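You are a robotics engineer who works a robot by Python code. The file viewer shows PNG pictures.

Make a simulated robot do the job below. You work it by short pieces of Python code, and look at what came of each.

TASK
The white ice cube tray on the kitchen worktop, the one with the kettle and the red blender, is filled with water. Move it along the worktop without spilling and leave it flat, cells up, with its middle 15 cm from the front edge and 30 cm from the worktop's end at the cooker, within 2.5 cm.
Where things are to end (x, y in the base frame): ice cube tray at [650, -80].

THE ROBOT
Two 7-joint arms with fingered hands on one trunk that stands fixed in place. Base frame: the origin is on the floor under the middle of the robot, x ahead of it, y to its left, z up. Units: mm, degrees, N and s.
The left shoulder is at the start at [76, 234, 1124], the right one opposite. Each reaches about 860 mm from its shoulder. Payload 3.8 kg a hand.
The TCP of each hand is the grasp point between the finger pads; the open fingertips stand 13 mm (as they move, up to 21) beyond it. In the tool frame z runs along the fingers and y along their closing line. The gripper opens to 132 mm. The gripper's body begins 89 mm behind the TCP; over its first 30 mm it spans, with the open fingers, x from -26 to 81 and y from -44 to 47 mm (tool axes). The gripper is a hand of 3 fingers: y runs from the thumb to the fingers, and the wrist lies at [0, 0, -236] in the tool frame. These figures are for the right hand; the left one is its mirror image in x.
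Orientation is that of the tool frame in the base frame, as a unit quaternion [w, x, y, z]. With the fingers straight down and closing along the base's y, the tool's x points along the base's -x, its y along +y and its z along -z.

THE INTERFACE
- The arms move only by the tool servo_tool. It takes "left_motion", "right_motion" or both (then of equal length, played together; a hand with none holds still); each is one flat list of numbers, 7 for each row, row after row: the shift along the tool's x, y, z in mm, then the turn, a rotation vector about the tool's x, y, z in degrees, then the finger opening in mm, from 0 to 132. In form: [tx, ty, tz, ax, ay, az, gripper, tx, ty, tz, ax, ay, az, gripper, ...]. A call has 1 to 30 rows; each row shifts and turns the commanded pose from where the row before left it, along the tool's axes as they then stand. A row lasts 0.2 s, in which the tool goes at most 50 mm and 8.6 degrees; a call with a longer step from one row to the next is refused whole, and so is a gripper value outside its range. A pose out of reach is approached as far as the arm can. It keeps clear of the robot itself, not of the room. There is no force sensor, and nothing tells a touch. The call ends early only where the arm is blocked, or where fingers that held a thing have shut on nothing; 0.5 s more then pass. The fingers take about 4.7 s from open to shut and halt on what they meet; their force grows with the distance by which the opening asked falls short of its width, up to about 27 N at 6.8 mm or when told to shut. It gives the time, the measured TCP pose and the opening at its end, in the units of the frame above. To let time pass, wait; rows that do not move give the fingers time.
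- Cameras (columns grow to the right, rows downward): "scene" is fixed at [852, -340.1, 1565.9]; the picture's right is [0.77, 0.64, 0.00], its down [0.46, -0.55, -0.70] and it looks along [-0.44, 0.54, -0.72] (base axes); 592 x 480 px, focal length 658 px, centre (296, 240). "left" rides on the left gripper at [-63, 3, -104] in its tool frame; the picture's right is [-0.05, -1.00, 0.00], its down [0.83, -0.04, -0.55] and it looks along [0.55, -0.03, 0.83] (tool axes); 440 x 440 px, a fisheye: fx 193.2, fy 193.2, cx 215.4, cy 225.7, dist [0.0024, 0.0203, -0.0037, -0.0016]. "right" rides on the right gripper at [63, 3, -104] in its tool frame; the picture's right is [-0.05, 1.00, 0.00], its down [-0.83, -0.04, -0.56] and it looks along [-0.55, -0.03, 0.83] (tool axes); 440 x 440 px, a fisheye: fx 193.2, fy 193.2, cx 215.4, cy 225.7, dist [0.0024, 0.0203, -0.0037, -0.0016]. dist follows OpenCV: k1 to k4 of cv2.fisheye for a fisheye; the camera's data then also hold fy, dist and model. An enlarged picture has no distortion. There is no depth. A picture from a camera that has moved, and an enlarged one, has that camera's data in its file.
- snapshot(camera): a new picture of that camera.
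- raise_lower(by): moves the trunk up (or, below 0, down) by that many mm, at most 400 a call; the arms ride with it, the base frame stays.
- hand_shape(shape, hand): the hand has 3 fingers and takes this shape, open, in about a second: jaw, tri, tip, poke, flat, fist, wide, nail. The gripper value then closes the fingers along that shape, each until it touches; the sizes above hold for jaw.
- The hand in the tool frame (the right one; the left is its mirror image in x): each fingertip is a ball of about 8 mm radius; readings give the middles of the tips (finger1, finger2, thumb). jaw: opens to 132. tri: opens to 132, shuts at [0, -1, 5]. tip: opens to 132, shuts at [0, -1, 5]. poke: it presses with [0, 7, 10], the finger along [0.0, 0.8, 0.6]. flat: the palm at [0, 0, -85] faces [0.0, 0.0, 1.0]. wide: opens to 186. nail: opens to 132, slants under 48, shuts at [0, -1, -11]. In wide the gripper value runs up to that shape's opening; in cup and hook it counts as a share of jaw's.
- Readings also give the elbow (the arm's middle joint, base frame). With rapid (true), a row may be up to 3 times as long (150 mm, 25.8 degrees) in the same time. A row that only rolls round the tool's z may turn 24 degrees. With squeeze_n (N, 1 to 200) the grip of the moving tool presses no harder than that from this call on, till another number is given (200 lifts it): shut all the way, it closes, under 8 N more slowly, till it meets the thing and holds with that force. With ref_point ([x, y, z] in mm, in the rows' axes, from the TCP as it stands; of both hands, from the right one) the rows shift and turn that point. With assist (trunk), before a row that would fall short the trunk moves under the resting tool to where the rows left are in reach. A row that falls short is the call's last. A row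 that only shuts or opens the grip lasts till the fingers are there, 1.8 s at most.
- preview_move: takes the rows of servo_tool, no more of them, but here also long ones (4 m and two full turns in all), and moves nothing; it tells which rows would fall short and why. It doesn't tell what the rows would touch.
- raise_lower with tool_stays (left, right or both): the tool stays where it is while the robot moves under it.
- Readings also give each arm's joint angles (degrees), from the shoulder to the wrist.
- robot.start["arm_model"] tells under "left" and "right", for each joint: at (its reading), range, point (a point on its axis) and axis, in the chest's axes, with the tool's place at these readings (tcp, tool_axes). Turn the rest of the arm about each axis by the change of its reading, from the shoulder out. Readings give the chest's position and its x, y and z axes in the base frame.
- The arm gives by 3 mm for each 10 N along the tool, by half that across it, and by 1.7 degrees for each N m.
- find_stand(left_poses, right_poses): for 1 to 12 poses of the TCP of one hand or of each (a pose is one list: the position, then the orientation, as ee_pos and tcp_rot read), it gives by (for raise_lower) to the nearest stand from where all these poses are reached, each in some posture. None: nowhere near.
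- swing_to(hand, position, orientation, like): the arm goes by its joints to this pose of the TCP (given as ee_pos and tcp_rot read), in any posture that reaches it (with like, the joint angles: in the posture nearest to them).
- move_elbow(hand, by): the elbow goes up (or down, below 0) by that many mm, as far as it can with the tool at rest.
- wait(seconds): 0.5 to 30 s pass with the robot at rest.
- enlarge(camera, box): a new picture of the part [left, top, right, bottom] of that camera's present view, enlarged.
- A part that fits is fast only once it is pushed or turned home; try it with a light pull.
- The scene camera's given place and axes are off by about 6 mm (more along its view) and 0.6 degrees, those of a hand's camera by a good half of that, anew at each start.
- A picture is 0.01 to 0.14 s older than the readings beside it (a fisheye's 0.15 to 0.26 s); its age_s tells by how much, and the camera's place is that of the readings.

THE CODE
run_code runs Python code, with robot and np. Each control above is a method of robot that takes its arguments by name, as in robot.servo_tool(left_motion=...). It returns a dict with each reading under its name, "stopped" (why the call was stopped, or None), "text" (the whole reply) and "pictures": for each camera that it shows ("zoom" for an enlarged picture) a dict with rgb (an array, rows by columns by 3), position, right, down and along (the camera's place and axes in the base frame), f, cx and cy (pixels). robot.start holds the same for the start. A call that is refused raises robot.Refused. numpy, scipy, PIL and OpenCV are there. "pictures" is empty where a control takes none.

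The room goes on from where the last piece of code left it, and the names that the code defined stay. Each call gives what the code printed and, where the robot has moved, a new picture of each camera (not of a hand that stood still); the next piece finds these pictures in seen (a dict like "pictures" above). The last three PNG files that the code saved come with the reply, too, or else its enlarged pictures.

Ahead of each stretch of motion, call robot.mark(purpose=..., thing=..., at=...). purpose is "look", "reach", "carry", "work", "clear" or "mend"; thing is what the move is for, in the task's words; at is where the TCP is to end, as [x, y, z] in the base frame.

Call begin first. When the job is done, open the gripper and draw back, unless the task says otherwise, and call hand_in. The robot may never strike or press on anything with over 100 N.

Request:
begin()

```text
The code runs in /workdir/runs/start0.
time_s: 0.0
left_ee_pos: [466.0, 290.1, 1137.2]
left_tcp_rot: [0.0, -0.001, 1.0, 0.0]
left_width: 131.9
left_shape: jaw
left_fingertips: [[-12.5, 73.7, 4.4], [12.4, 74.0, 4.9], [0.0, -75.5, 3.6]]
left_joint angles: [121.8, 80.4, -62.0, 93.9, -68.2, 115.2, -41.9]
left_elbow: [267.9, 469.1, 1235.0]
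right_ee_pos: [363.3, -79.0, 1114.1]
right_tcp_rot: [0.0, 0.001, 1.0, 0.0]
right_width: 131.9
right_shape: jaw
right_fingertips: [[12.1, 73.6, 5.1], [-11.8, 74.2, 4.8], [-0.3, -75.6, 4.1]]
right_joint angles: [127.8, 57.2, -58.7, 112.1, 121.0, -105.6, 1.1]
right_elbow: [343.2, -362.9, 1256.5]
trunk travel left (down, up): [-410.0, 72.0]
chest position: [29.8, -0.2, 1111.3]
chest axes: [[0.9239, 0.0004, -0.3825], [-0.0004, 1.0, 0.0], [0.3825, 0.0002, 0.9239]]
at 0 s; pictures: scene, right, left
```

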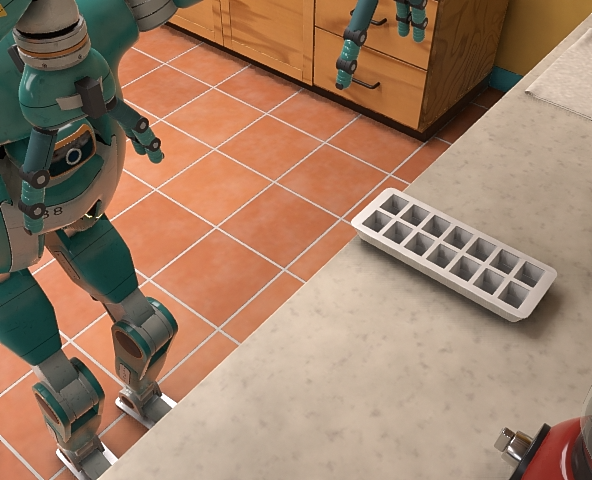

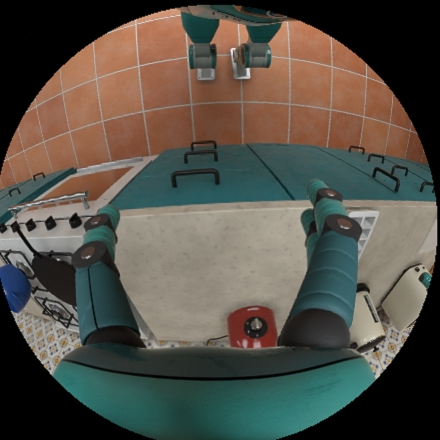

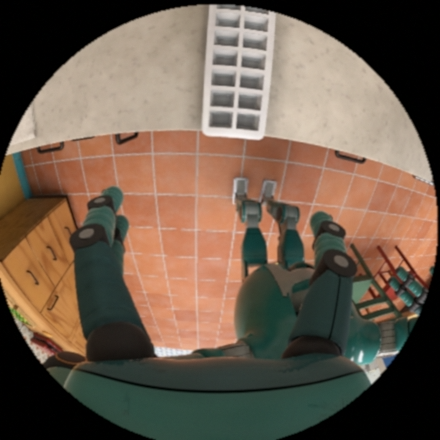

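```python
from PIL import Image
import json
s=robot.start
print(s.keys())
for k,p in s['pictures'].items():
    print(k,{kk:vv for kk,vv in p.items() if kk!='rgb'})
print(s['arm_model'])
z1=robot.enlarge(camera='scene',box=[335,160,575,350])
print({kk:vv for kk,vv in z1['pictures']['zoom'].items() if kk!='rgb'}, z1['pictures']['zoom']['rgb'].shape)
z2=robot.enlarge(camera='left',box=[160,0,320,160])
print({kk:vv for kk,vv in z2['pictures']['zoom'].items() if kk!='rgb'})
z3=robot.enlarge(camera='right',box=[310,170,430,290])
print({kk:vv for kk,vv in z3['pictures']['zoom'].items() if kk!='rgb'})
```

```text
dict_keys(['stopped', 'text', 'time_s', 'left_ee_pos', 'left_tcp_rot', 'left_width', 'left_shape', 'left_fingertips', 'left_joint angles', 'left_elbow', 'right_ee_pos', 'right_tcp_rot', 'right_width', 'right_shape', 'right_fingertips', 'right_joint angles', 'right_elbow', 'trunk travel left (down, up)', 'chest position', 'chest axes', 'pictures', 'arm_model'])
scene {'position': array([ 852. , -340.1, 1565.9]), 'right': array([0.7723, 0.6352, 0.    ]), 'down': array([ 0.4558, -0.5542, -0.6966]), 'along': array([-0.4425,  0.538 , -0.7175]), 'f': 658.2, 'cx': 296.0, 'cy': 240.0, 'age_s': 0.033}
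right {'position': array([ 300.4,  -76.4, 1217. ]), 'right': array([0.0531, 0.9986, 0.0024]), 'down': array([ 0.8307, -0.0456,  0.5549]), 'along': array([ 0.5543, -0.0275, -0.832 ]), 'f': 193.2, 'cx': 215.4, 'cy': 225.7, 'fy': 193.2, 'dist': array([ 0.0024,  0.0203, -0.0037, -0.0016]), 'model': 'fisheye', 'age_s': 0.236}
left {'position': array([ 530.4,  292.8, 1238.9]), 'right': array([ 5.210e-02, -9.987e-01, -1.000e-04]), 'down': array([-0.8306, -0.0435,  0.5551]), 'along': array([-0.5543, -0.0288, -0.8318]), 'f': 193.2, 'cx': 215.4, 'cy': 225.7, 'fy': 193.2, 'dist': array([ 0.0024,  0.0203, -0.0037, -0.0016]), 'model': 'fisheye', 'age_s': 0.19}
{'left': {'at': [121.76, 80.39, -62.03, 93.9, -68.18, 115.16, -41.89], 'range': [[-66.0, 170.0], [-23.0, 147.0], [-147.0, 147.0], [2.0, 144.0], [-164.0, 164.0], [-115.0, 115.0], [-172.0, 172.0]], 'point': [[20.0, 173.9, 0.0], [37.3, 233.7, 29.7], [74.4, 309.4, 77.2], [173.5, 467.7, 207.4], [223.4, 425.4, 282.7], [303.6, 289.3, 409.1], [324.7, 289.3, 358.3]], 'axis': [[0.0, -0.9553, -0.2955], [-0.5263, -0.2513, 0.8123], [-0.3833, -0.7826, -0.4905], [0.8208, -0.0452, -0.5694], [-0.3964, 0.6727, -0.6248], [0.6869, 0.6689, 0.2843], [-0.3828, 0.0004, 0.9238]], 'slides': [False, False, False, False, False, False, False], 'tcp': [394.1, 289.2, 190.8], 'tool_axes': [[-0.9238, -0.0015, -0.3828], [-0.0012, 1.0, -0.001], [0.3828, -0.0004, -0.9238]]}, 'right': {'at': [127.79, 57.23, -58.72, 112.06, 120.97, -105.59, 1.11], 'range': [[-66.0, 170.0], [-23.0, 147.0], [-147.0, 147.0], [2.0, 144.0], [-164.0, 164.0], [-115.0, 115.0], [-172.0, 172.0]], 'point': [[20.0, -173.9, 0.0], [36.1, -233.2, 31.4], [94.6, -279.2, 93.2], [234.6, -361.6, 252.6], [241.1, -273.6, 299.0], [217.0, -78.8, 348.1], [238.1, -78.7, 297.3]], 'axis': [[0.0, -0.9553, 0.2955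], [0.6127, -0.2335, -0.755], [0.605, -0.476, 0.6383], [-0.7876, -0.2406, 0.5672], [-0.1194, 0.9627, 0.2427], [0.9236, 0.018, 0.383], [0.3831, 0.0011, -0.9237]], 'slides': [False, False, False, False, False, False, False], 'tcp': [307.5, -78.5, 129.8], 'tool_axes': [[-0.9237, 0.0014, -0.3831], [0.0008, 1.0, 0.0016], [0.3831, 0.0011, -0.9237]]}}
{'position': array([ 852. , -340.1, 1565.9]), 'right': array([0.7723, 0.6352, 0.    ]), 'down': array([ 0.4558, -0.5542, -0.6966]), 'along': array([-0.4425,  0.538 , -0.7175]), 'f': 1623.6, 'cx': -96.2, 'cy': 203.0, 'age_s': 0.033} (480, 592, 3)
{'position': array([ 530.4,  292.8, 1238.9]), 'right': array([ 5.210e-02, -9.987e-01, -1.000e-04]), 'down': array([-0.8306, -0.0435,  0.5551]), 'along': array([-0.5543, -0.0288, -0.8318]), 'f': 102.6, 'cx': 219.8, 'cy': 219.8, 'age_s': 0.19}
{'position': array([ 300.4,  -76.4, 1217. ]), 'right': array([0.0531, 0.9986, 0.0024]), 'down': array([ 0.8307, -0.0456,  0.5549]), 'along': array([ 0.5543, -0.0275, -0.832 ]), 'f': 102.6, 'cx': 219.8, 'cy': 219.8, 'age_s': 0.236}
at 0 s; pictures: 002_zoom.png, 003_zoom.png, 004_zoom.png
```

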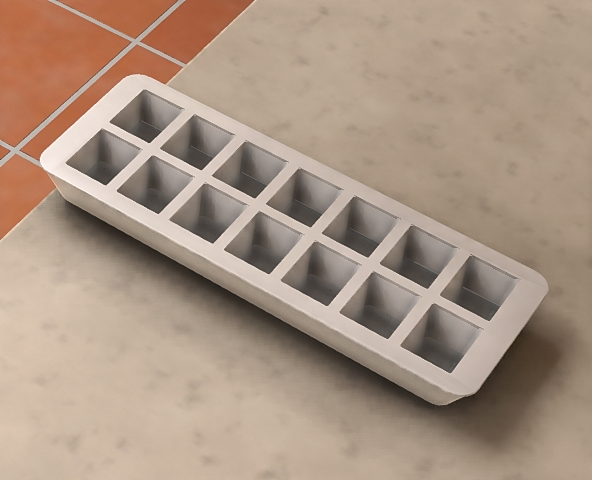

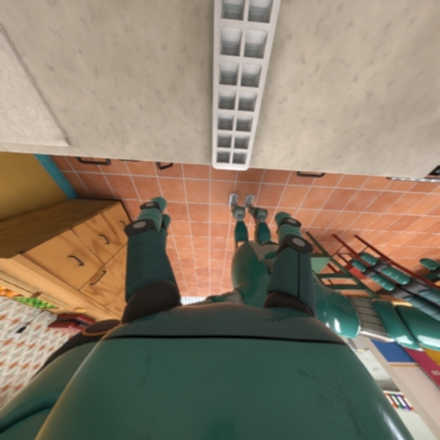

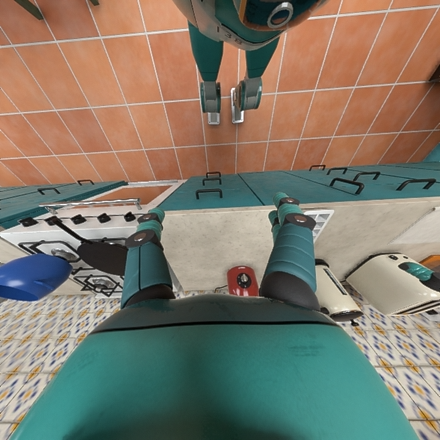

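```python
import cv2
P=robot.start['pictures']
def up(p,box,k,name):
    im=Image.fromarray(p['rgb'][box[1]:box[3],box[0]:box[2]].astype(np.uint8)).resize(((box[2]-box[0])*k,(box[3]-box[1])*k),Image.BICUBIC); im.save(name)
up(P['left'],[180,0,300,150],7,'a.png')
up(z1['pictures']['zoom'],[0,40,592,440],2,'b.png')
up(P['right'],[0,140,440,380],3,'c.png')
```

```text
at 0 s; pictures: a.png, b.png, c.png
```

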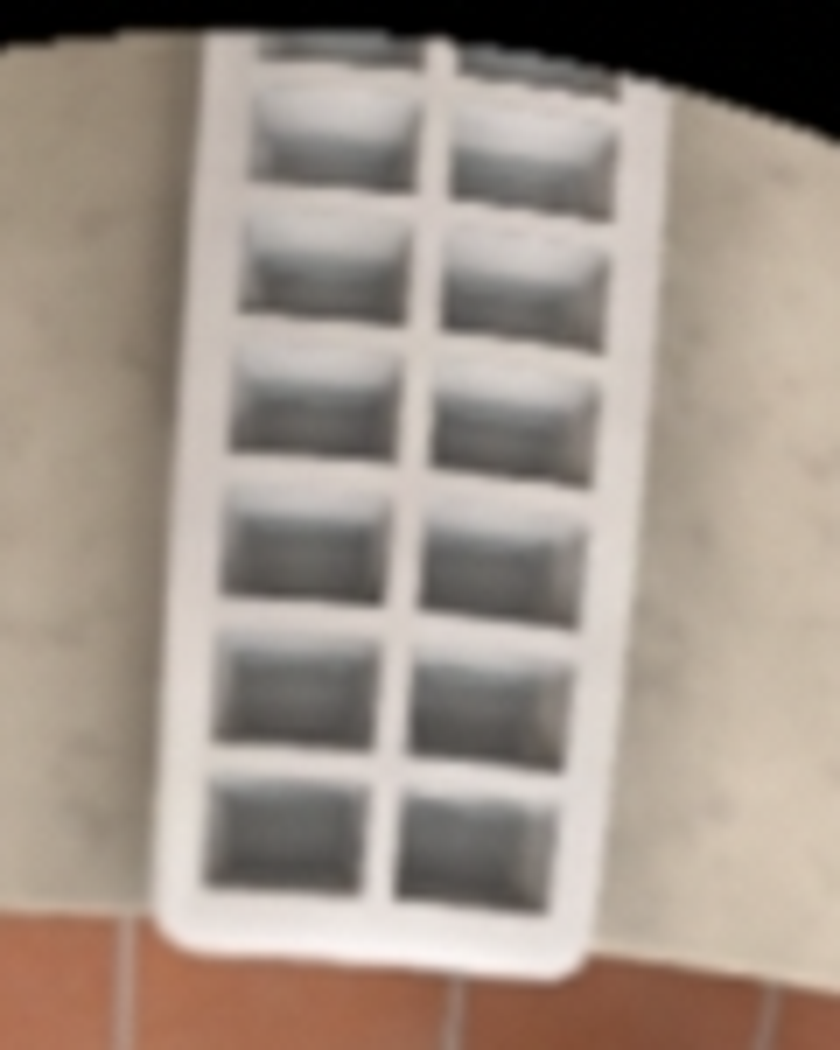

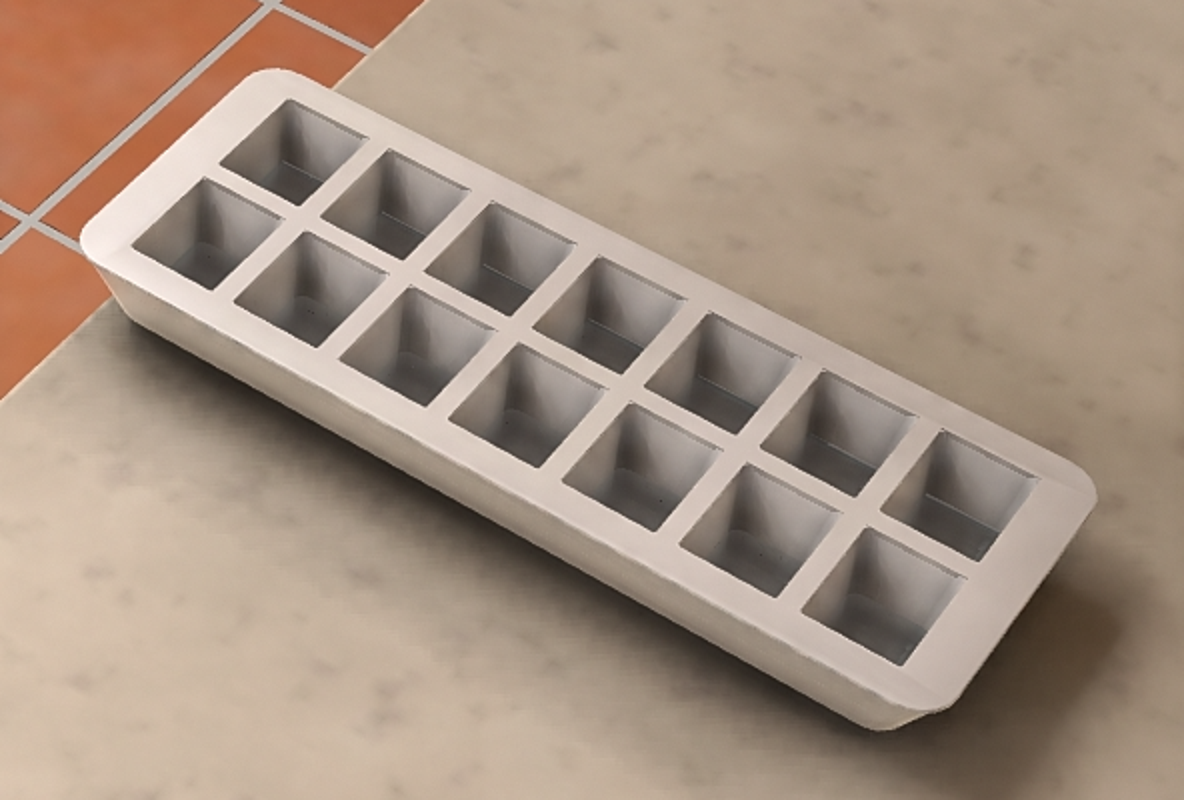

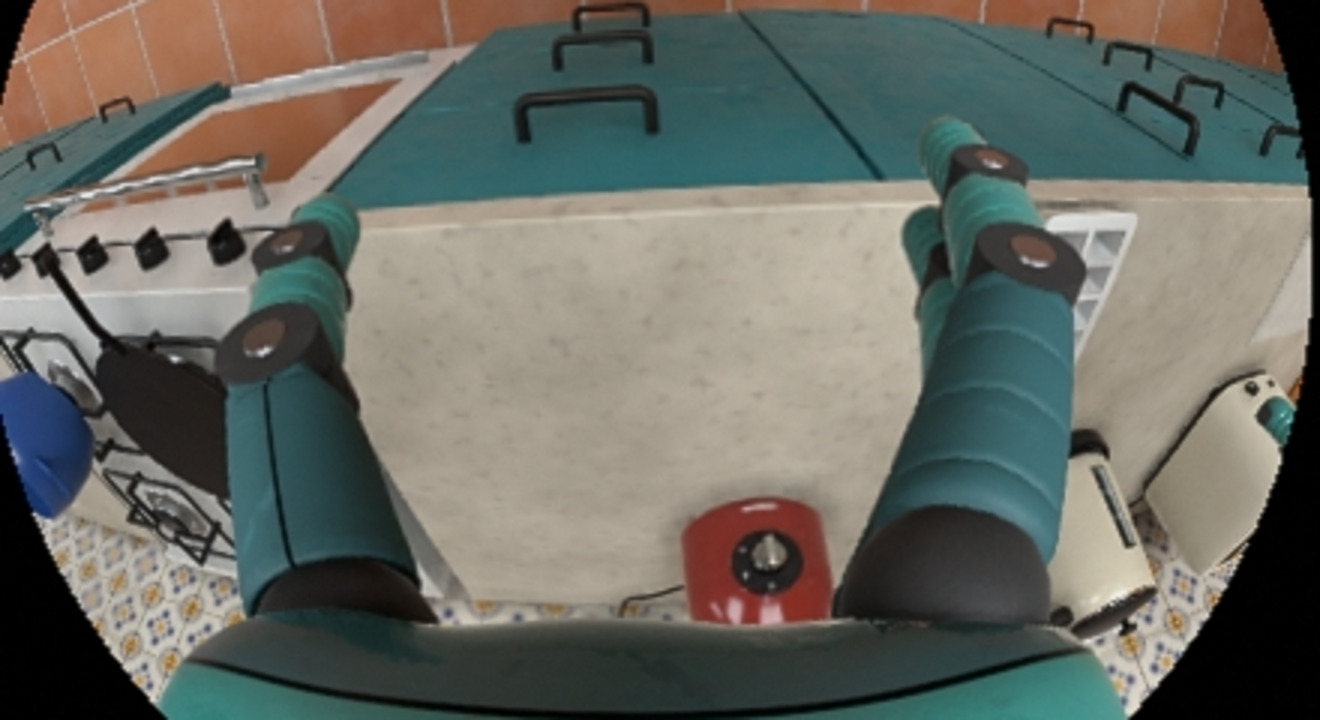

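```python
def ray(p,u,v):
    if p.get('model')=='fisheye':
        K=np.array([[p['f'],0,p['cx']],[0,p['fy'],p['cy']],[0,0,1.]])
        x=(u-p['cx'])/p['f']; y=(v-p['cy'])/p['fy']; td=np.hypot(x,y); t=td; k=p['dist']
        for _ in range(30):
            t=td/(1+k[0]*t**2+k[1]*t**4+k[2]*t**6+k[3]*t**8)
        d=np.array([x/td*np.sin(t),y/td*np.sin(t),np.cos(t)])
    else:
        d=np.array([(u-p['cx'])/p['f'],(v-p['cy'])/p['f'],1.])
    w=d[0]*p['right']+d[1]*p['down']+d[2]*p['along']
    return np.array(p['position'],float),w/np.linalg.norm(w)
def proj(p,X):
    d=np.array(X,float)-p['position']; c=np.array([d@p['right'],d@p['down'],d@p['along']])
    if p.get('model')=='fisheye':
        r=np.hypot(c[0],c[1]); t=np.arctan2(r,c[2]); k=p['dist']
        td=t*(1+k[0]*t**2+k[1]*t**4+k[2]*t**6+k[3]*t**8)
        return np.array([p['cx']+p['f']*td*c[0]/r,p['cy']+p['fy']*td*c[1]/r])
    return np.array([p['cx']+p['f']*c[0]/c[2],p['cy']+p['f']*c[1]/c[2]])
def tri(*rays):
    A=np.zeros((3,3));b=np.zeros(3)
    for o,d in rays:
        M=np.eye(3)-np.outer(d,d);A+=M;b+=M@o
    X=np.linalg.solve(A,b)
    return X,[np.linalg.norm(np.cross(X-o,d)) for o,d in rays]
def onz(r,z):
    o,d=r; return o+d*(z-o[2])/d[2]
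np.set_printoptions(precision=1,suppress=True)
Z=z1['pictures']['zoom']; L=P['left']; R=P['right']
sb=lambda u,v: ray(Z,(u+.5)/2-.5,(v+.5)/2-.5+40)
la=lambda u,v: ray(L,(u+.5)/7-.5+180,(v+.5)/7-.5)
rc=lambda u,v: ray(R,(u+.5)/3-.5,(v+.5)/3-.5+140)
for a,b in [((288,99),(203,887)),((220,164),(361,897)),((204,177),(394,902)),((132,246),(547,914)),((824,369),(249,181)),((760,446),(415,193)),((747,463),(448,200)),((680,544),(612,222))]:
    print(tri(sb(*a),la(*b)))
```

```text
(array([506.6, 302.3, 925.3]), [np.float64(0.23767780968224778), np.float64(0.2376778096822786)])
(array([506.5, 267.1, 924.5]), [np.float64(0.3735637552836418), np.float64(0.37356375528362085)])
(array([506. , 259.6, 924.4]), [np.float64(0.42118938125103283), np.float64(0.4211893812510752)])
(array([506.3, 224.2, 923.5]), [np.float64(0.025675101452777797), np.float64(0.025675101452845555)])
(array([677.6, 302.5, 923.1]), [np.float64(3.021998040086791), np.float64(3.021998040086778)])
(array([677.6, 267. , 922.5]), [np.float64(2.6867783369989557), np.float64(2.686778336998734)])
(array([677.3, 259.9, 921.7]), [np.float64(2.980189844611248), np.float64(2.9801898446109973)])
(array([677.6, 223.8, 921.9]), [np.float64(2.628209260422585), np.float64(2.628209260422532)])
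at 0 s; pictures: none, as the robot has not moved
```

```python
zt=923.5
for n,q in dict(c1=(288,99),c2=(132,246),c3=(1040,477),c4=(902,665),farside1=(335,92),farside2=(1060,458),nearside1=(110,273),nearside2=(500,489),nearside3=(880,697),end1=(240,80),end2=(88,225),end3=(1088,515),end4=(960,692)).items():
    print(n,onz(sb(*q),zt))
for n,q in dict(ls1=(157,850),ls2=(203,60),rs1=(598,900),rs2=(671,120),e1=(230,955),e2=(530,980)).items():
    print(n,onz(la(*q),zt))
# worktop edge
for z in (880,885,890,895,900):
    print(z,'scene',onz(sb(0,403),z),onz(sb(428,0),z),onz(ray(P['scene'],100,479),z),'left',onz(la(10,911),z),onz(la(830,988),z),'right',onz(rc(400,226),z),onz(rc(900,203),z))
    print('   bottom',onz(sb(140,328),z),onz(sb(860,725),z))
```

```text
c1 [505.9 304.2 923.5]
c2 [506.4 224.2 923.5]
c3 [742.  305.3 923.5]
c4 [742.4 224.3 923.5]
farside1 [514.9 315.7 923.5]
farside2 [743.2 315.  923.5]
nearside1 [507.9 211.5 923.5]
nearside2 [634.2 211.2 923.5]
nearside3 [742.7 211.6 923.5]
end1 [490.1 302.2 923.5]
end2 [491.7 223.2 923.5]
end3 [757.4 300.8 923.5]
end4 [757.4 225.7 923.5]
ls1 [514.5 312.9 923.5]
ls2 [707.2 312.2 923.5]
rs1 [511.1 212.6 923.5]
rs2 [705.5 210.8 923.5]
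e1 [490.6 295.5 923.5]
e2 [490.2 226.4 923.5]
880 scene [491.1 185.6 880. ] [490.9 417.3 880. ] [ 493.7 -235.8  880. ] left [495.7 353.1 880. ] [494.4 132.6 880. ] right [ 487.7 -262.6  880. ] [488.2  92.  880. ]
   bottom [504.8 235.8 880. ] [735.5 237.1 880. ]
885 scene [493.8 181.8 885. ] [493.5 411.8 885. ] [ 496.3 -236.5  885. ] left [496.1 352.3 885. ] [495.  134.9 885. ] right [ 484.9 -259.9  885. ] [485.4  89.5 885. ]
   bottom [507.3 231.6 885. ] [736.4 232.9 885. ]
890 scene [496.4 177.9 890. ] [496.1 406.3 890. ] [ 498.9 -237.3  890. ] left [496.6 351.5 890. ] [495.5 137.1 890. ] right [ 482.1 -257.1  890. ] [482.6  87.  890. ]
   bottom [509.9 227.4 890. ] [737.2 228.7 890. ]
895 scene [499.  174.1 895. ] [498.8 400.8 895. ] [ 501.5 -238.1  895. ] left [497.1 350.6 895. ] [496.  139.3 895. ] right [ 479.3 -254.4  895. ] [479.9  84.5 895. ]
   bottom [512.4 223.2 895. ] [738.1 224.5 895. ]
900 scene [501.7 170.3 900. ] [501.4 395.3 900. ] [ 504.1 -238.8  900. ] left [497.6 349.8 900. ] [496.5 141.6 900. ] right [ 476.6 -251.6  900. ] [477.1  82.  900. ]
   bottom [514.9 219.  900. ] [738.9 220.3 900. ]
at 0 s; pictures: none, as the robot has not moved
```

```python
def projv(p,X):
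    d=X-p['position']; c=np.stack([d@p['right'],d@p['down'],d@p['along']],-1)
    if p.get('model')=='fisheye':
        r=np.hypot(c[...,0],c[...,1]); t=np.arctan2(r,c[...,2]); k=p['dist']
        td=t*(1+k[0]*t**2+k[1]*t**4+k[2]*t**6+k[3]*t**8)
        return p['cx']+p['f']*td*c[...,0]/r,p['cy']+p['fy']*td*c[...,1]/r
    return p['cx']+p['f']*c[...,0]/c[...,2],p['cy']+p['f']*c[...,1]/c[...,2]
def ortho(p,z,xr,yr,st=1.):
    xs=np.arange(xr[1],xr[0],-st); ys=np.arange(yr[1],yr[0],-st)
    X,Y=np.meshgrid(xs,ys,indexing='ij')
    u,v=projv(p,np.stack([X,Y,np.full_like(X,z)],-1))
    return cv2.remap(p['rgb'].astype(np.uint8),u.astype(np.float32),v.astype(np.float32),cv2.INTER_CUBIC)
def hp(a):
    g=a.astype(np.float32).mean(-1); return cv2.GaussianBlur(g,(0,0),2)-cv2.GaussianBlur(g,(0,0),8)
S=P['scene']
for nm,cam,xr,yr in [('L',L,(520,660),(40,170)),('L',L,(520,660),(380,500)),('R',R,(520,720),(-150,80))]:
    for z in (880,890,900):
        a=hp(ortho(S,z,(xr[0]-20,xr[1]+20),(yr[0]-20,yr[1]+20)))[20:-20,20:-20]; b=hp(ortho(cam,z,(xr[0]-20,xr[1]+20),(yr[0]-20,yr[1]+20)))
        m=cv2.matchTemplate(b,a[:-20],cv2.TM_CCOEFF_NORMED); i,j=np.unravel_index(m.argmax(),m.shape)
        print(nm,yr,z,round(float(m.max()),2),'cam-scene dx,dy',20-i,20-j)
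print('knob',tri(ray(S,503,440),rc(768,548)))
zb=robot.enlarge(camera='scene',box=[452,366,592,480])
q=[0,0,1,0]
print(robot.find_stand(left_poses=[[624,263,915]+q,[650,-80,915]+q,[650,-80,1000]+q]))
print(robot.find_stand(right_poses=[[624,263,915]+q,[650,-80,915]+q]))
Image.fromarray(np.hstack([ortho(R,890,(400,1150),(-600,600),2.),])).save('a.png')
Image.fromarray(zb['pictures']['zoom']['rgb']).save('b.png')
```

```text
L (40, 170) 880 0.95 cam-scene dx,dy 3 -12
L (40, 170) 890 0.91 cam-scene dx,dy -2 0
L (40, 170) 900 0.85 cam-scene dx,dy -8 11
L (380, 500) 880 0.87 cam-scene dx,dy 6 -16
L (380, 500) 890 0.84 cam-scene dx,dy 0 -9
L (380, 500) 900 0.79 cam-scene dx,dy -5 -2
R (-150, 80) 880 0.17 cam-scene dx,dy -5 -15
R (-150, 80) 890 0.14 cam-scene dx,dy -18 -11
R (-150, 80) 900 0.1 cam-scene dx,dy -31 -7
knob (array([811.5,  19.7, 961.4]), [np.float64(9.131771926992213), np.float64(9.13177192699214)])
{'stopped': None, 'text': 'by: None', 'by': None, 'pictures': {}}
{'stopped': None, 'text': 'by: None', 'by': None, 'pictures': {}}
at 0 s; pictures: scene, a.png, b.png
```

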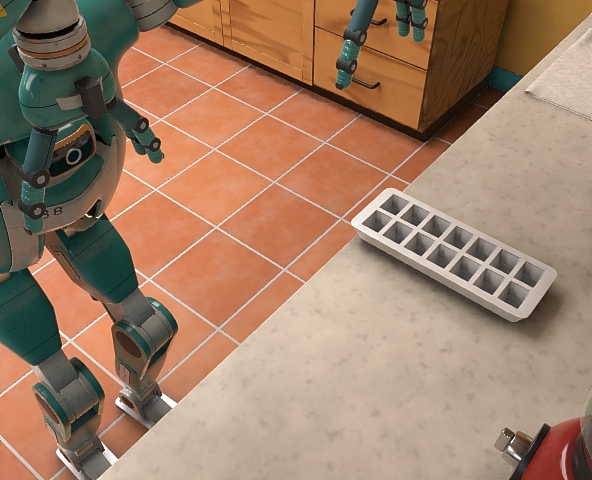

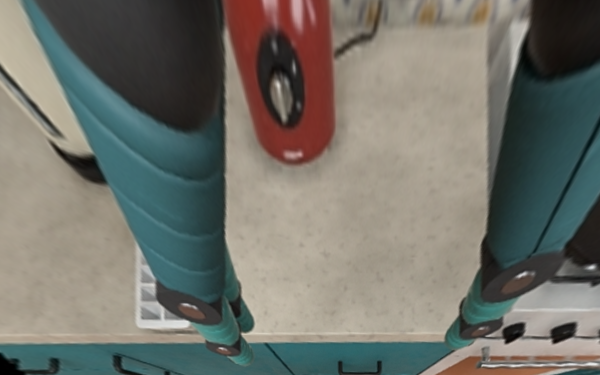

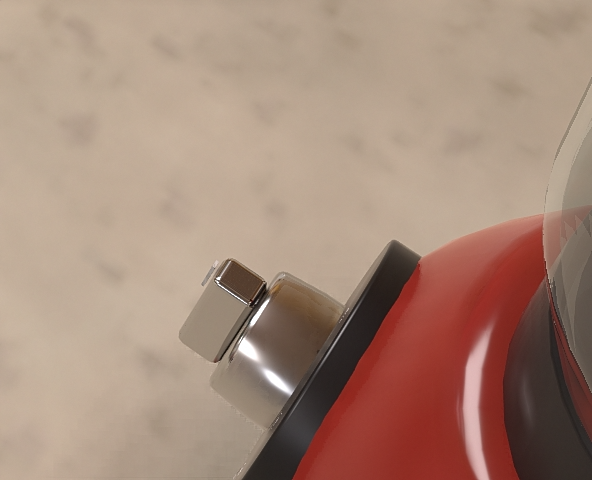

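```python
from scipy.spatial.transform import Rotation as Rot, Slerp
def Q2R(q): return Rot.from_quat([q[1],q[2],q[3],q[0]])
def R2Q(r): x,y,z,w=r.as_quat(); return [float(w),float(x),float(y),float(z)]
R0=Q2R([0,0,1,0])
def ori(th,yaw=0): return Rot.from_euler('z',yaw,degrees=True)*Rot.from_euler('y',-th,degrees=True)*R0
def rows(p0,r0,poses):
    out=[];p=np.array(p0,float);r=r0
    for pp,rr,g in poses:
        pp=np.array(pp,float)
        out+=list(r.inv().apply(pp-p))+list(np.degrees((r.inv()*rr).as_rotvec()))+[g]
        p,r=pp,rr
    return [float(v) for v in out]
p0=s['left_ee_pos'];r0=Q2R(s['left_tcp_rot'])
for th in (10,15,20,25,30,40):
    o=ori(th)
    print(th,robot.find_stand(left_poses=[[624,263,920]+R2Q(o),[650,-80,920]+R2Q(o),[630,-80,1000]+R2Q(o)])['text'])
    pv=robot.preview_move(left_motion=rows(p0,r0,[([600,263,990],o,132),([624,263,920],o,132),([624,263,935],o,132),([637,90,935],o,132),([650,-80,935],o,132),([650,-80,920],o,132),([620,-80,1010],o,132)]))
    print(pv['text'])
```

```text
10 by: None
every row is in reach
left fingertips at the last pose, as now bent (base frame): [[634.0, -7.0, 1007.0], [610.0, -7.0, 1003.0], [622.0, -156.0, 1006.0]]
15 by: None
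every row is in reach
left fingertips at the last pose, as now bent (base frame): [[634.0, -7.0, 1008.0], [611.0, -7.0, 1002.0], [622.0, -156.0, 1006.0]]
20 by: 0.0
every row is in reach
left fingertips at the last pose, as now bent (base frame): [[634.0, -7.0, 1009.0], [611.0, -7.0, 1001.0], [622.0, -156.0, 1006.0]]
25 by: 0.0
every row is in reach
left fingertips at the last pose, as now bent (base frame): [[634.0, -7.0, 1010.0], [612.0, -7.0, 1000.0], [623.0, -156.0, 1006.0]]
30 by: 0.0
every row is in reach
left fingertips at the last pose, as now bent (base frame): [[634.0, -7.0, 1011.0], [613.0, -7.0, 999.0], [623.0, -156.0, 1006.0]]
40 by: 0.0
every row is in reach
left fingertips at the last pose, as now bent (base frame): [[634.0, -7.0, 1014.0], [615.0, -7.0, 998.0], [624.0, -156.0, 1007.0]]
at 0 s; pictures: scene
```

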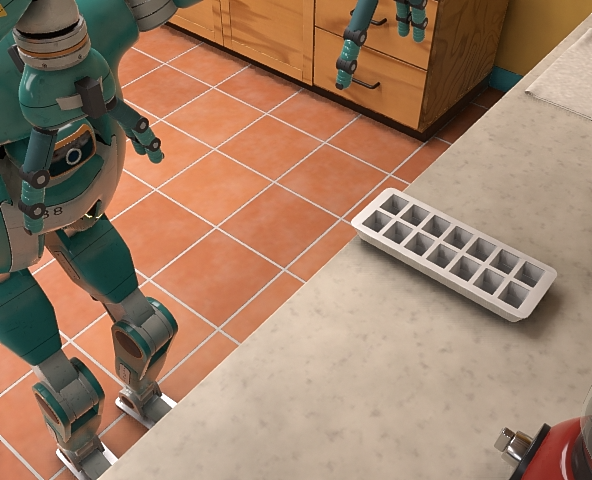

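```python
def mj(t): return 10*t**3-15*t**4+6*t**5
def seg(pa,ra,pb,rb,n,ga,gb=None,prof=mj):
    gb=ga if gb is None else gb
    sl=Slerp([0,1],Rot.concatenate([ra,rb])); pa=np.array(pa,float);pb=np.array(pb,float)
    o=[]
    for i in range(1,n+1):
        u=min(1.,max(0.,prof(i/n))); o.append((pa+(pb-pa)*u,sl(u),ga+(gb-ga)*i/n))
    return o
def show(r):
    for k in ('stopped','time_s','left_ee_pos','left_tcp_rot','left_width','left_fingertips','left_joint angles','left_elbow','right_ee_pos','chest position'): print(k,r.get(k))
    print('rot err',np.degrees((Q2R(r['left_tcp_rot'])*O.inv()).as_rotvec()).round(2).tolist())
O=ori(22)
pre=[606,263,975]
robot.mark(purpose='reach',thing='ice cube tray',at=pre)
r=robot.servo_tool(left_motion=rows(p0,r0,seg(p0,r0,pre,O,12,132)))
show(r)
```

```text
stopped None
time_s 2.6
left_ee_pos [607.9, 261.5, 975.8]
left_tcp_rot [0.19, -0.001, 0.982, 0.0]
left_width 131.9
left_fingertips [[-12.5, 73.7, 4.4], [12.4, 74.0, 4.9], [0.0, -75.5, 3.6]]
left_joint angles [108.6, 75.5, -74.7, 98.4, -95.1, 76.7, -40.4]
left_elbow [296.4, 462.2, 1184.9]
right_ee_pos [363.4, -79.0, 1114.1]
chest position [29.8, -0.2, 1111.4]
rot err [-0.02, 0.1, 0.11]
at 3 s; pictures: scene, left
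```

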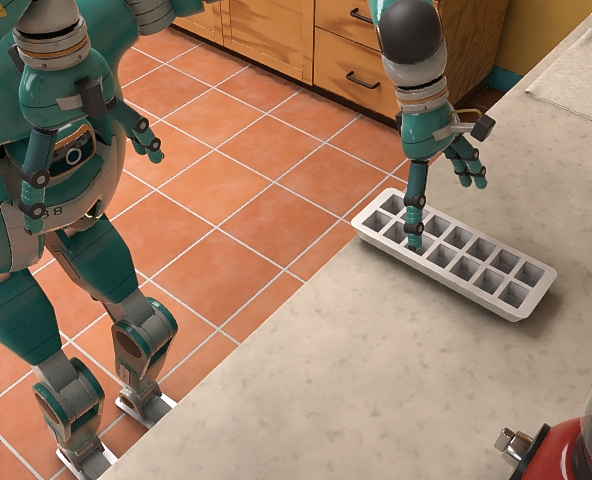

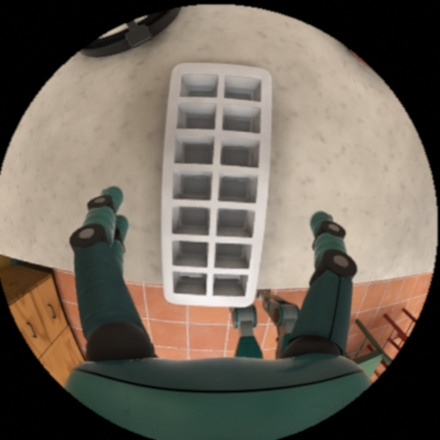

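```python
sn=robot.snapshot(camera='left'); L2=sn['pictures']['left']; print(sn['text']); print(L2['position'])
S2=seen['scene']
o=ortho(L2,923.5,(470,780),(180,350),1/3)
im=o.copy()
def pt(x,y): return (int(round((350-y)*3)),int(round((780-x)*3)))
cv2.rectangle(im,pt(490.5,211.5),pt(757.5,314),(255,0,0),1)
cv2.drawMarker(im,pt(624,263),(255,0,0))
Image.fromarray(im).save('a.png')
for xr,yr in [((520,660),(60,130)),((620,700),(340,420)),((620,700),(100,180))]:
    for z in (884,887,890,893):
      for nm,ref in (('L1',L),('S',S)):
        a=hp(ortho(ref,z,(xr[0]-20,xr[1]+20),(yr[0]-20,yr[1]+20)))[20:-20,20:-20]; b=hp(ortho(L2,z,(xr[0]-20,xr[1]+20),(yr[0]-20,yr[1]+20)))
        m=cv2.matchTemplate(b,a,cv2.TM_CCOEFF_NORMED); i,j=np.unravel_index(m.argmax(),m.shape)
        print(nm,xr,yr,z,round(float(m.max()),2),'L2-ref dx,dy',20-i,20-j,end=' | ')
      print()
zz=robot.enlarge(camera='scene',box=[340,110,560,300])['pictures']['zoom']
im=cv2.resize(zz['rgb'].astype(np.uint8),None,fx=2,fy=2,interpolation=cv2.INTER_CUBIC)
im2=cv2.resize(L2['rgb'].astype(np.uint8),None,fx=2,fy=2,interpolation=cv2.INTER_CUBIC)
for t in r['left_fingertips']:
    X=np.array(r['left_ee_pos'])+Q2R(r['left_tcp_rot']).apply(t)
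    u=proj(zz,X)*2+.5; cv2.circle(im,(int(u[0]),int(u[1])),int(2*8*zz['f']/np.linalg.norm(X-zz['position'])),(255,0,0),1)
    u=proj(L2,X)*2+.5; cv2.circle(im2,(int(u[0]),int(u[1])),int(2*8*L2['f']/np.linalg.norm(X-L2['position'])),(255,0,0),1)
Image.fromarray(im).save('b.png');Image.fromarray(im2).save('c.png')
```

```text
taken
[ 626.3  266.1 1093.9]
L1 (520, 660) (60, 130) 884 0.2 L2-ref dx,dy 20 8 | S (520, 660) (60, 130) 884 0.2 L2-ref dx,dy 20 0 | 
L1 (520, 660) (60, 130) 887 0.21 L2-ref dx,dy 20 9 | S (520, 660) (60, 130) 887 0.2 L2-ref dx,dy 20 4 | 
L1 (520, 660) (60, 130) 890 0.21 L2-ref dx,dy 20 9 | S (520, 660) (60, 130) 890 0.2 L2-ref dx,dy 20 9 | 
L1 (520, 660) (60, 130) 893 0.21 L2-ref dx,dy 20 9 | S (520, 660) (60, 130) 893 0.22 L2-ref dx,dy -16 -20 | 
L1 (620, 700) (340, 420) 884 0.43 L2-ref dx,dy 3 -2 | S (620, 700) (340, 420) 884 0.18 L2-ref dx,dy -15 15 | 
L1 (620, 700) (340, 420) 887 0.44 L2-ref dx,dy 4 -3 | S (620, 700) (340, 420) 887 0.21 L2-ref dx,dy -17 17 | 
L1 (620, 700) (340, 420) 890 0.46 L2-ref dx,dy 5 -3 | S (620, 700) (340, 420) 890 0.21 L2-ref dx,dy -18 19 | 
L1 (620, 700) (340, 420) 893 0.48 L2-ref dx,dy 5 -4 | S (620, 700) (340, 420) 893 0.22 L2-ref dx,dy -14 19 | 
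L1 (620, 700) (100, 180) 884 0.95 L2-ref dx,dy 2 4 | S (620, 700) (100, 180) 884 0.93 L2-ref dx,dy 3 -3 | 
L1 (620, 700) (100, 180) 887 0.96 L2-ref dx,dy 3 5 | S (620, 700) (100, 180) 887 0.9 L2-ref dx,dy 1 1 | 
L1 (620, 700) (100, 180) 890 0.94 L2-ref dx,dy 4 6 | S (620, 700) (100, 180) 890 0.87 L2-ref dx,dy 0 4 | 
L1 (620, 700) (100, 180) 893 0.94 L2-ref dx,dy 4 6 | S (620, 700) (100, 180) 893 0.83 L2-ref dx,dy -1 8 |
at 3 s; pictures: a.png, b.png, c.png
```

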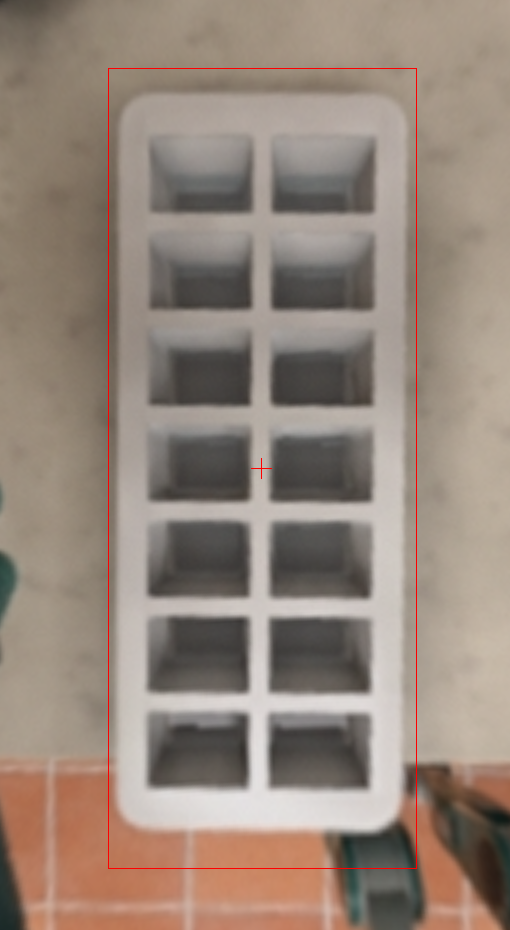

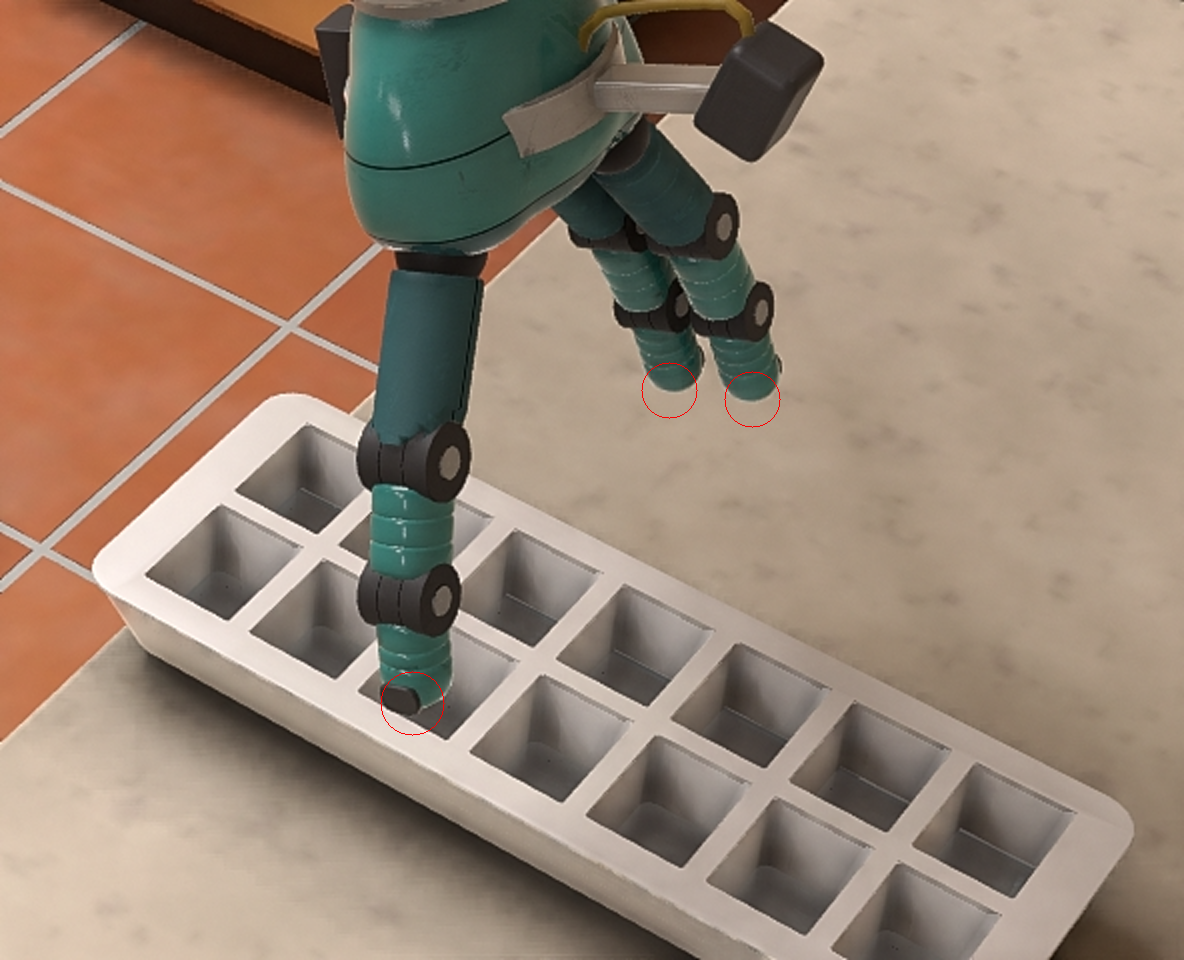

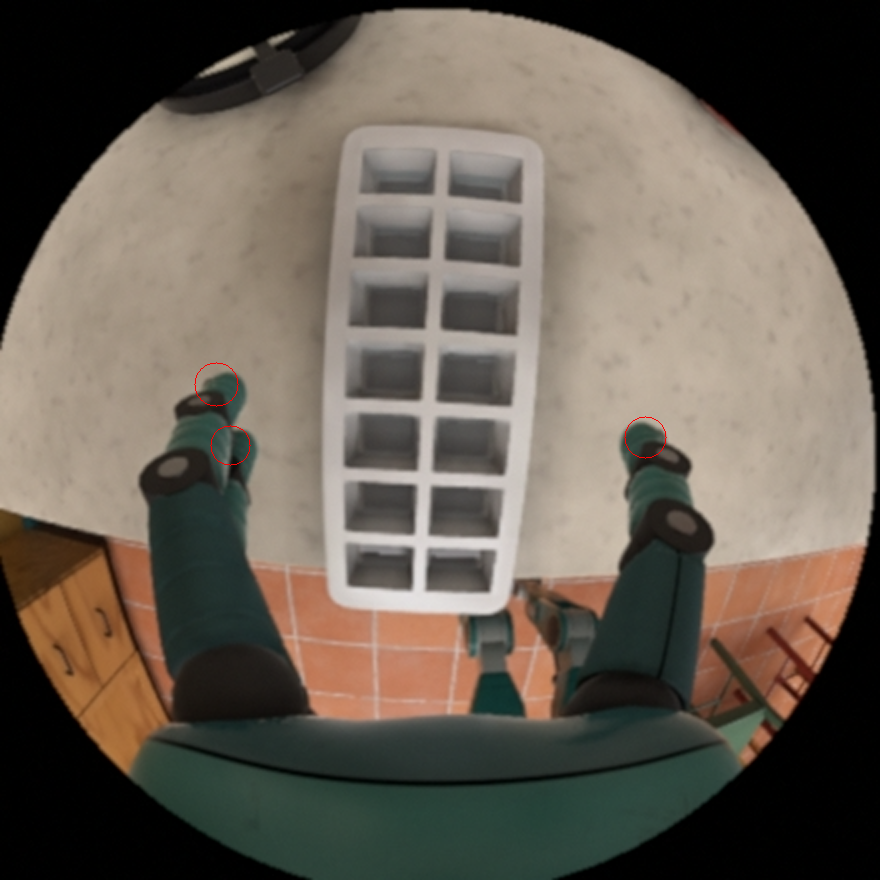

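```python
zr=robot.enlarge(camera='scene',box=[0,90,185,240])['pictures']['zoom']
im=cv2.resize(zr['rgb'].astype(np.uint8),None,fx=2,fy=2,interpolation=cv2.INTER_CUBIC)
tipsR=[np.array(r['right_ee_pos'])+Q2R(r['right_tcp_rot']).apply(t) for t in r['right_fingertips']]
for X in tipsR:
    u=proj(zr,X)*2+.5; print(u); cv2.circle(im,(int(u[0]),int(u[1])),int(2*8*zr['f']/np.linalg.norm(X-zr['position'])),(255,0,0),1)
Image.fromarray(im).save('a.png')
tipsL2=[np.array(r['left_ee_pos'])+Q2R(r['left_tcp_rot']).apply(t) for t in r['left_fingertips']]
tipsL1=[np.array(s['left_ee_pos'])+Q2R(s['left_tcp_rot']).apply(t) for t in s['left_fingertips']]
print([proj(zz,X)*2+.5 for X in tipsL2])
im=cv2.resize(S['rgb'][0:100,320:440].astype(np.uint8),None,fx=8,fy=8,interpolation=cv2.INTER_CUBIC)
for X in tipsL1:
    u=(proj(S,X)-[320,0]+.5)*8-.5; print(u); cv2.circle(im,(int(u[0]),int(u[1])),int(8*8*S['f']/np.linalg.norm(X-S['position'])),(255,0,0),1)
Image.fromarray(im).save('b.png')
ims=[]
for x0 in (85,295):
    im=cv2.resize(L['rgb'][175:245,x0:x0+55].astype(np.uint8),None,fx=10,fy=10,interpolation=cv2.INTER_CUBIC)
    for X in tipsL1:
        d=X-L['position'];d/=np.linalg.norm(d);e1=np.cross(d,[1,0,0]);e1/=np.linalg.norm(e1);e2=np.cross(d,e1)
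        pts=np.array([(proj(L,X+8*(np.cos(a)*e1+np.sin(a)*e2))-[x0,175]+.5)*10-.5 for a in np.linspace(0,6.283,40)])
        cv2.polylines(im,[pts.astype(np.int32)],True,(255,0,0)); print(x0,(proj(L,X)-[x0,175]+.5)*10-.5)
    ims.append(im)
Image.fromarray(np.hstack(ims)).save('c.png')
```

```text
[890.2 409.6]
[985.8 462.4]
[195.6 909. ]
[array([752.1, 399.5]), array([669.9, 390.5]), array([412.5, 703. ])]
[788.3 329.7]
[659.4 283.2]
[178.7 692.8]
85 [212.5 232.3]
85 [288.6 533.7]
85 [2349.1  488. ]
295 [-1887.5   232.3]
295 [-1811.4   533.7]
295 [249.1 488. ]
at 3 s; pictures: a.png, b.png, c.png
```

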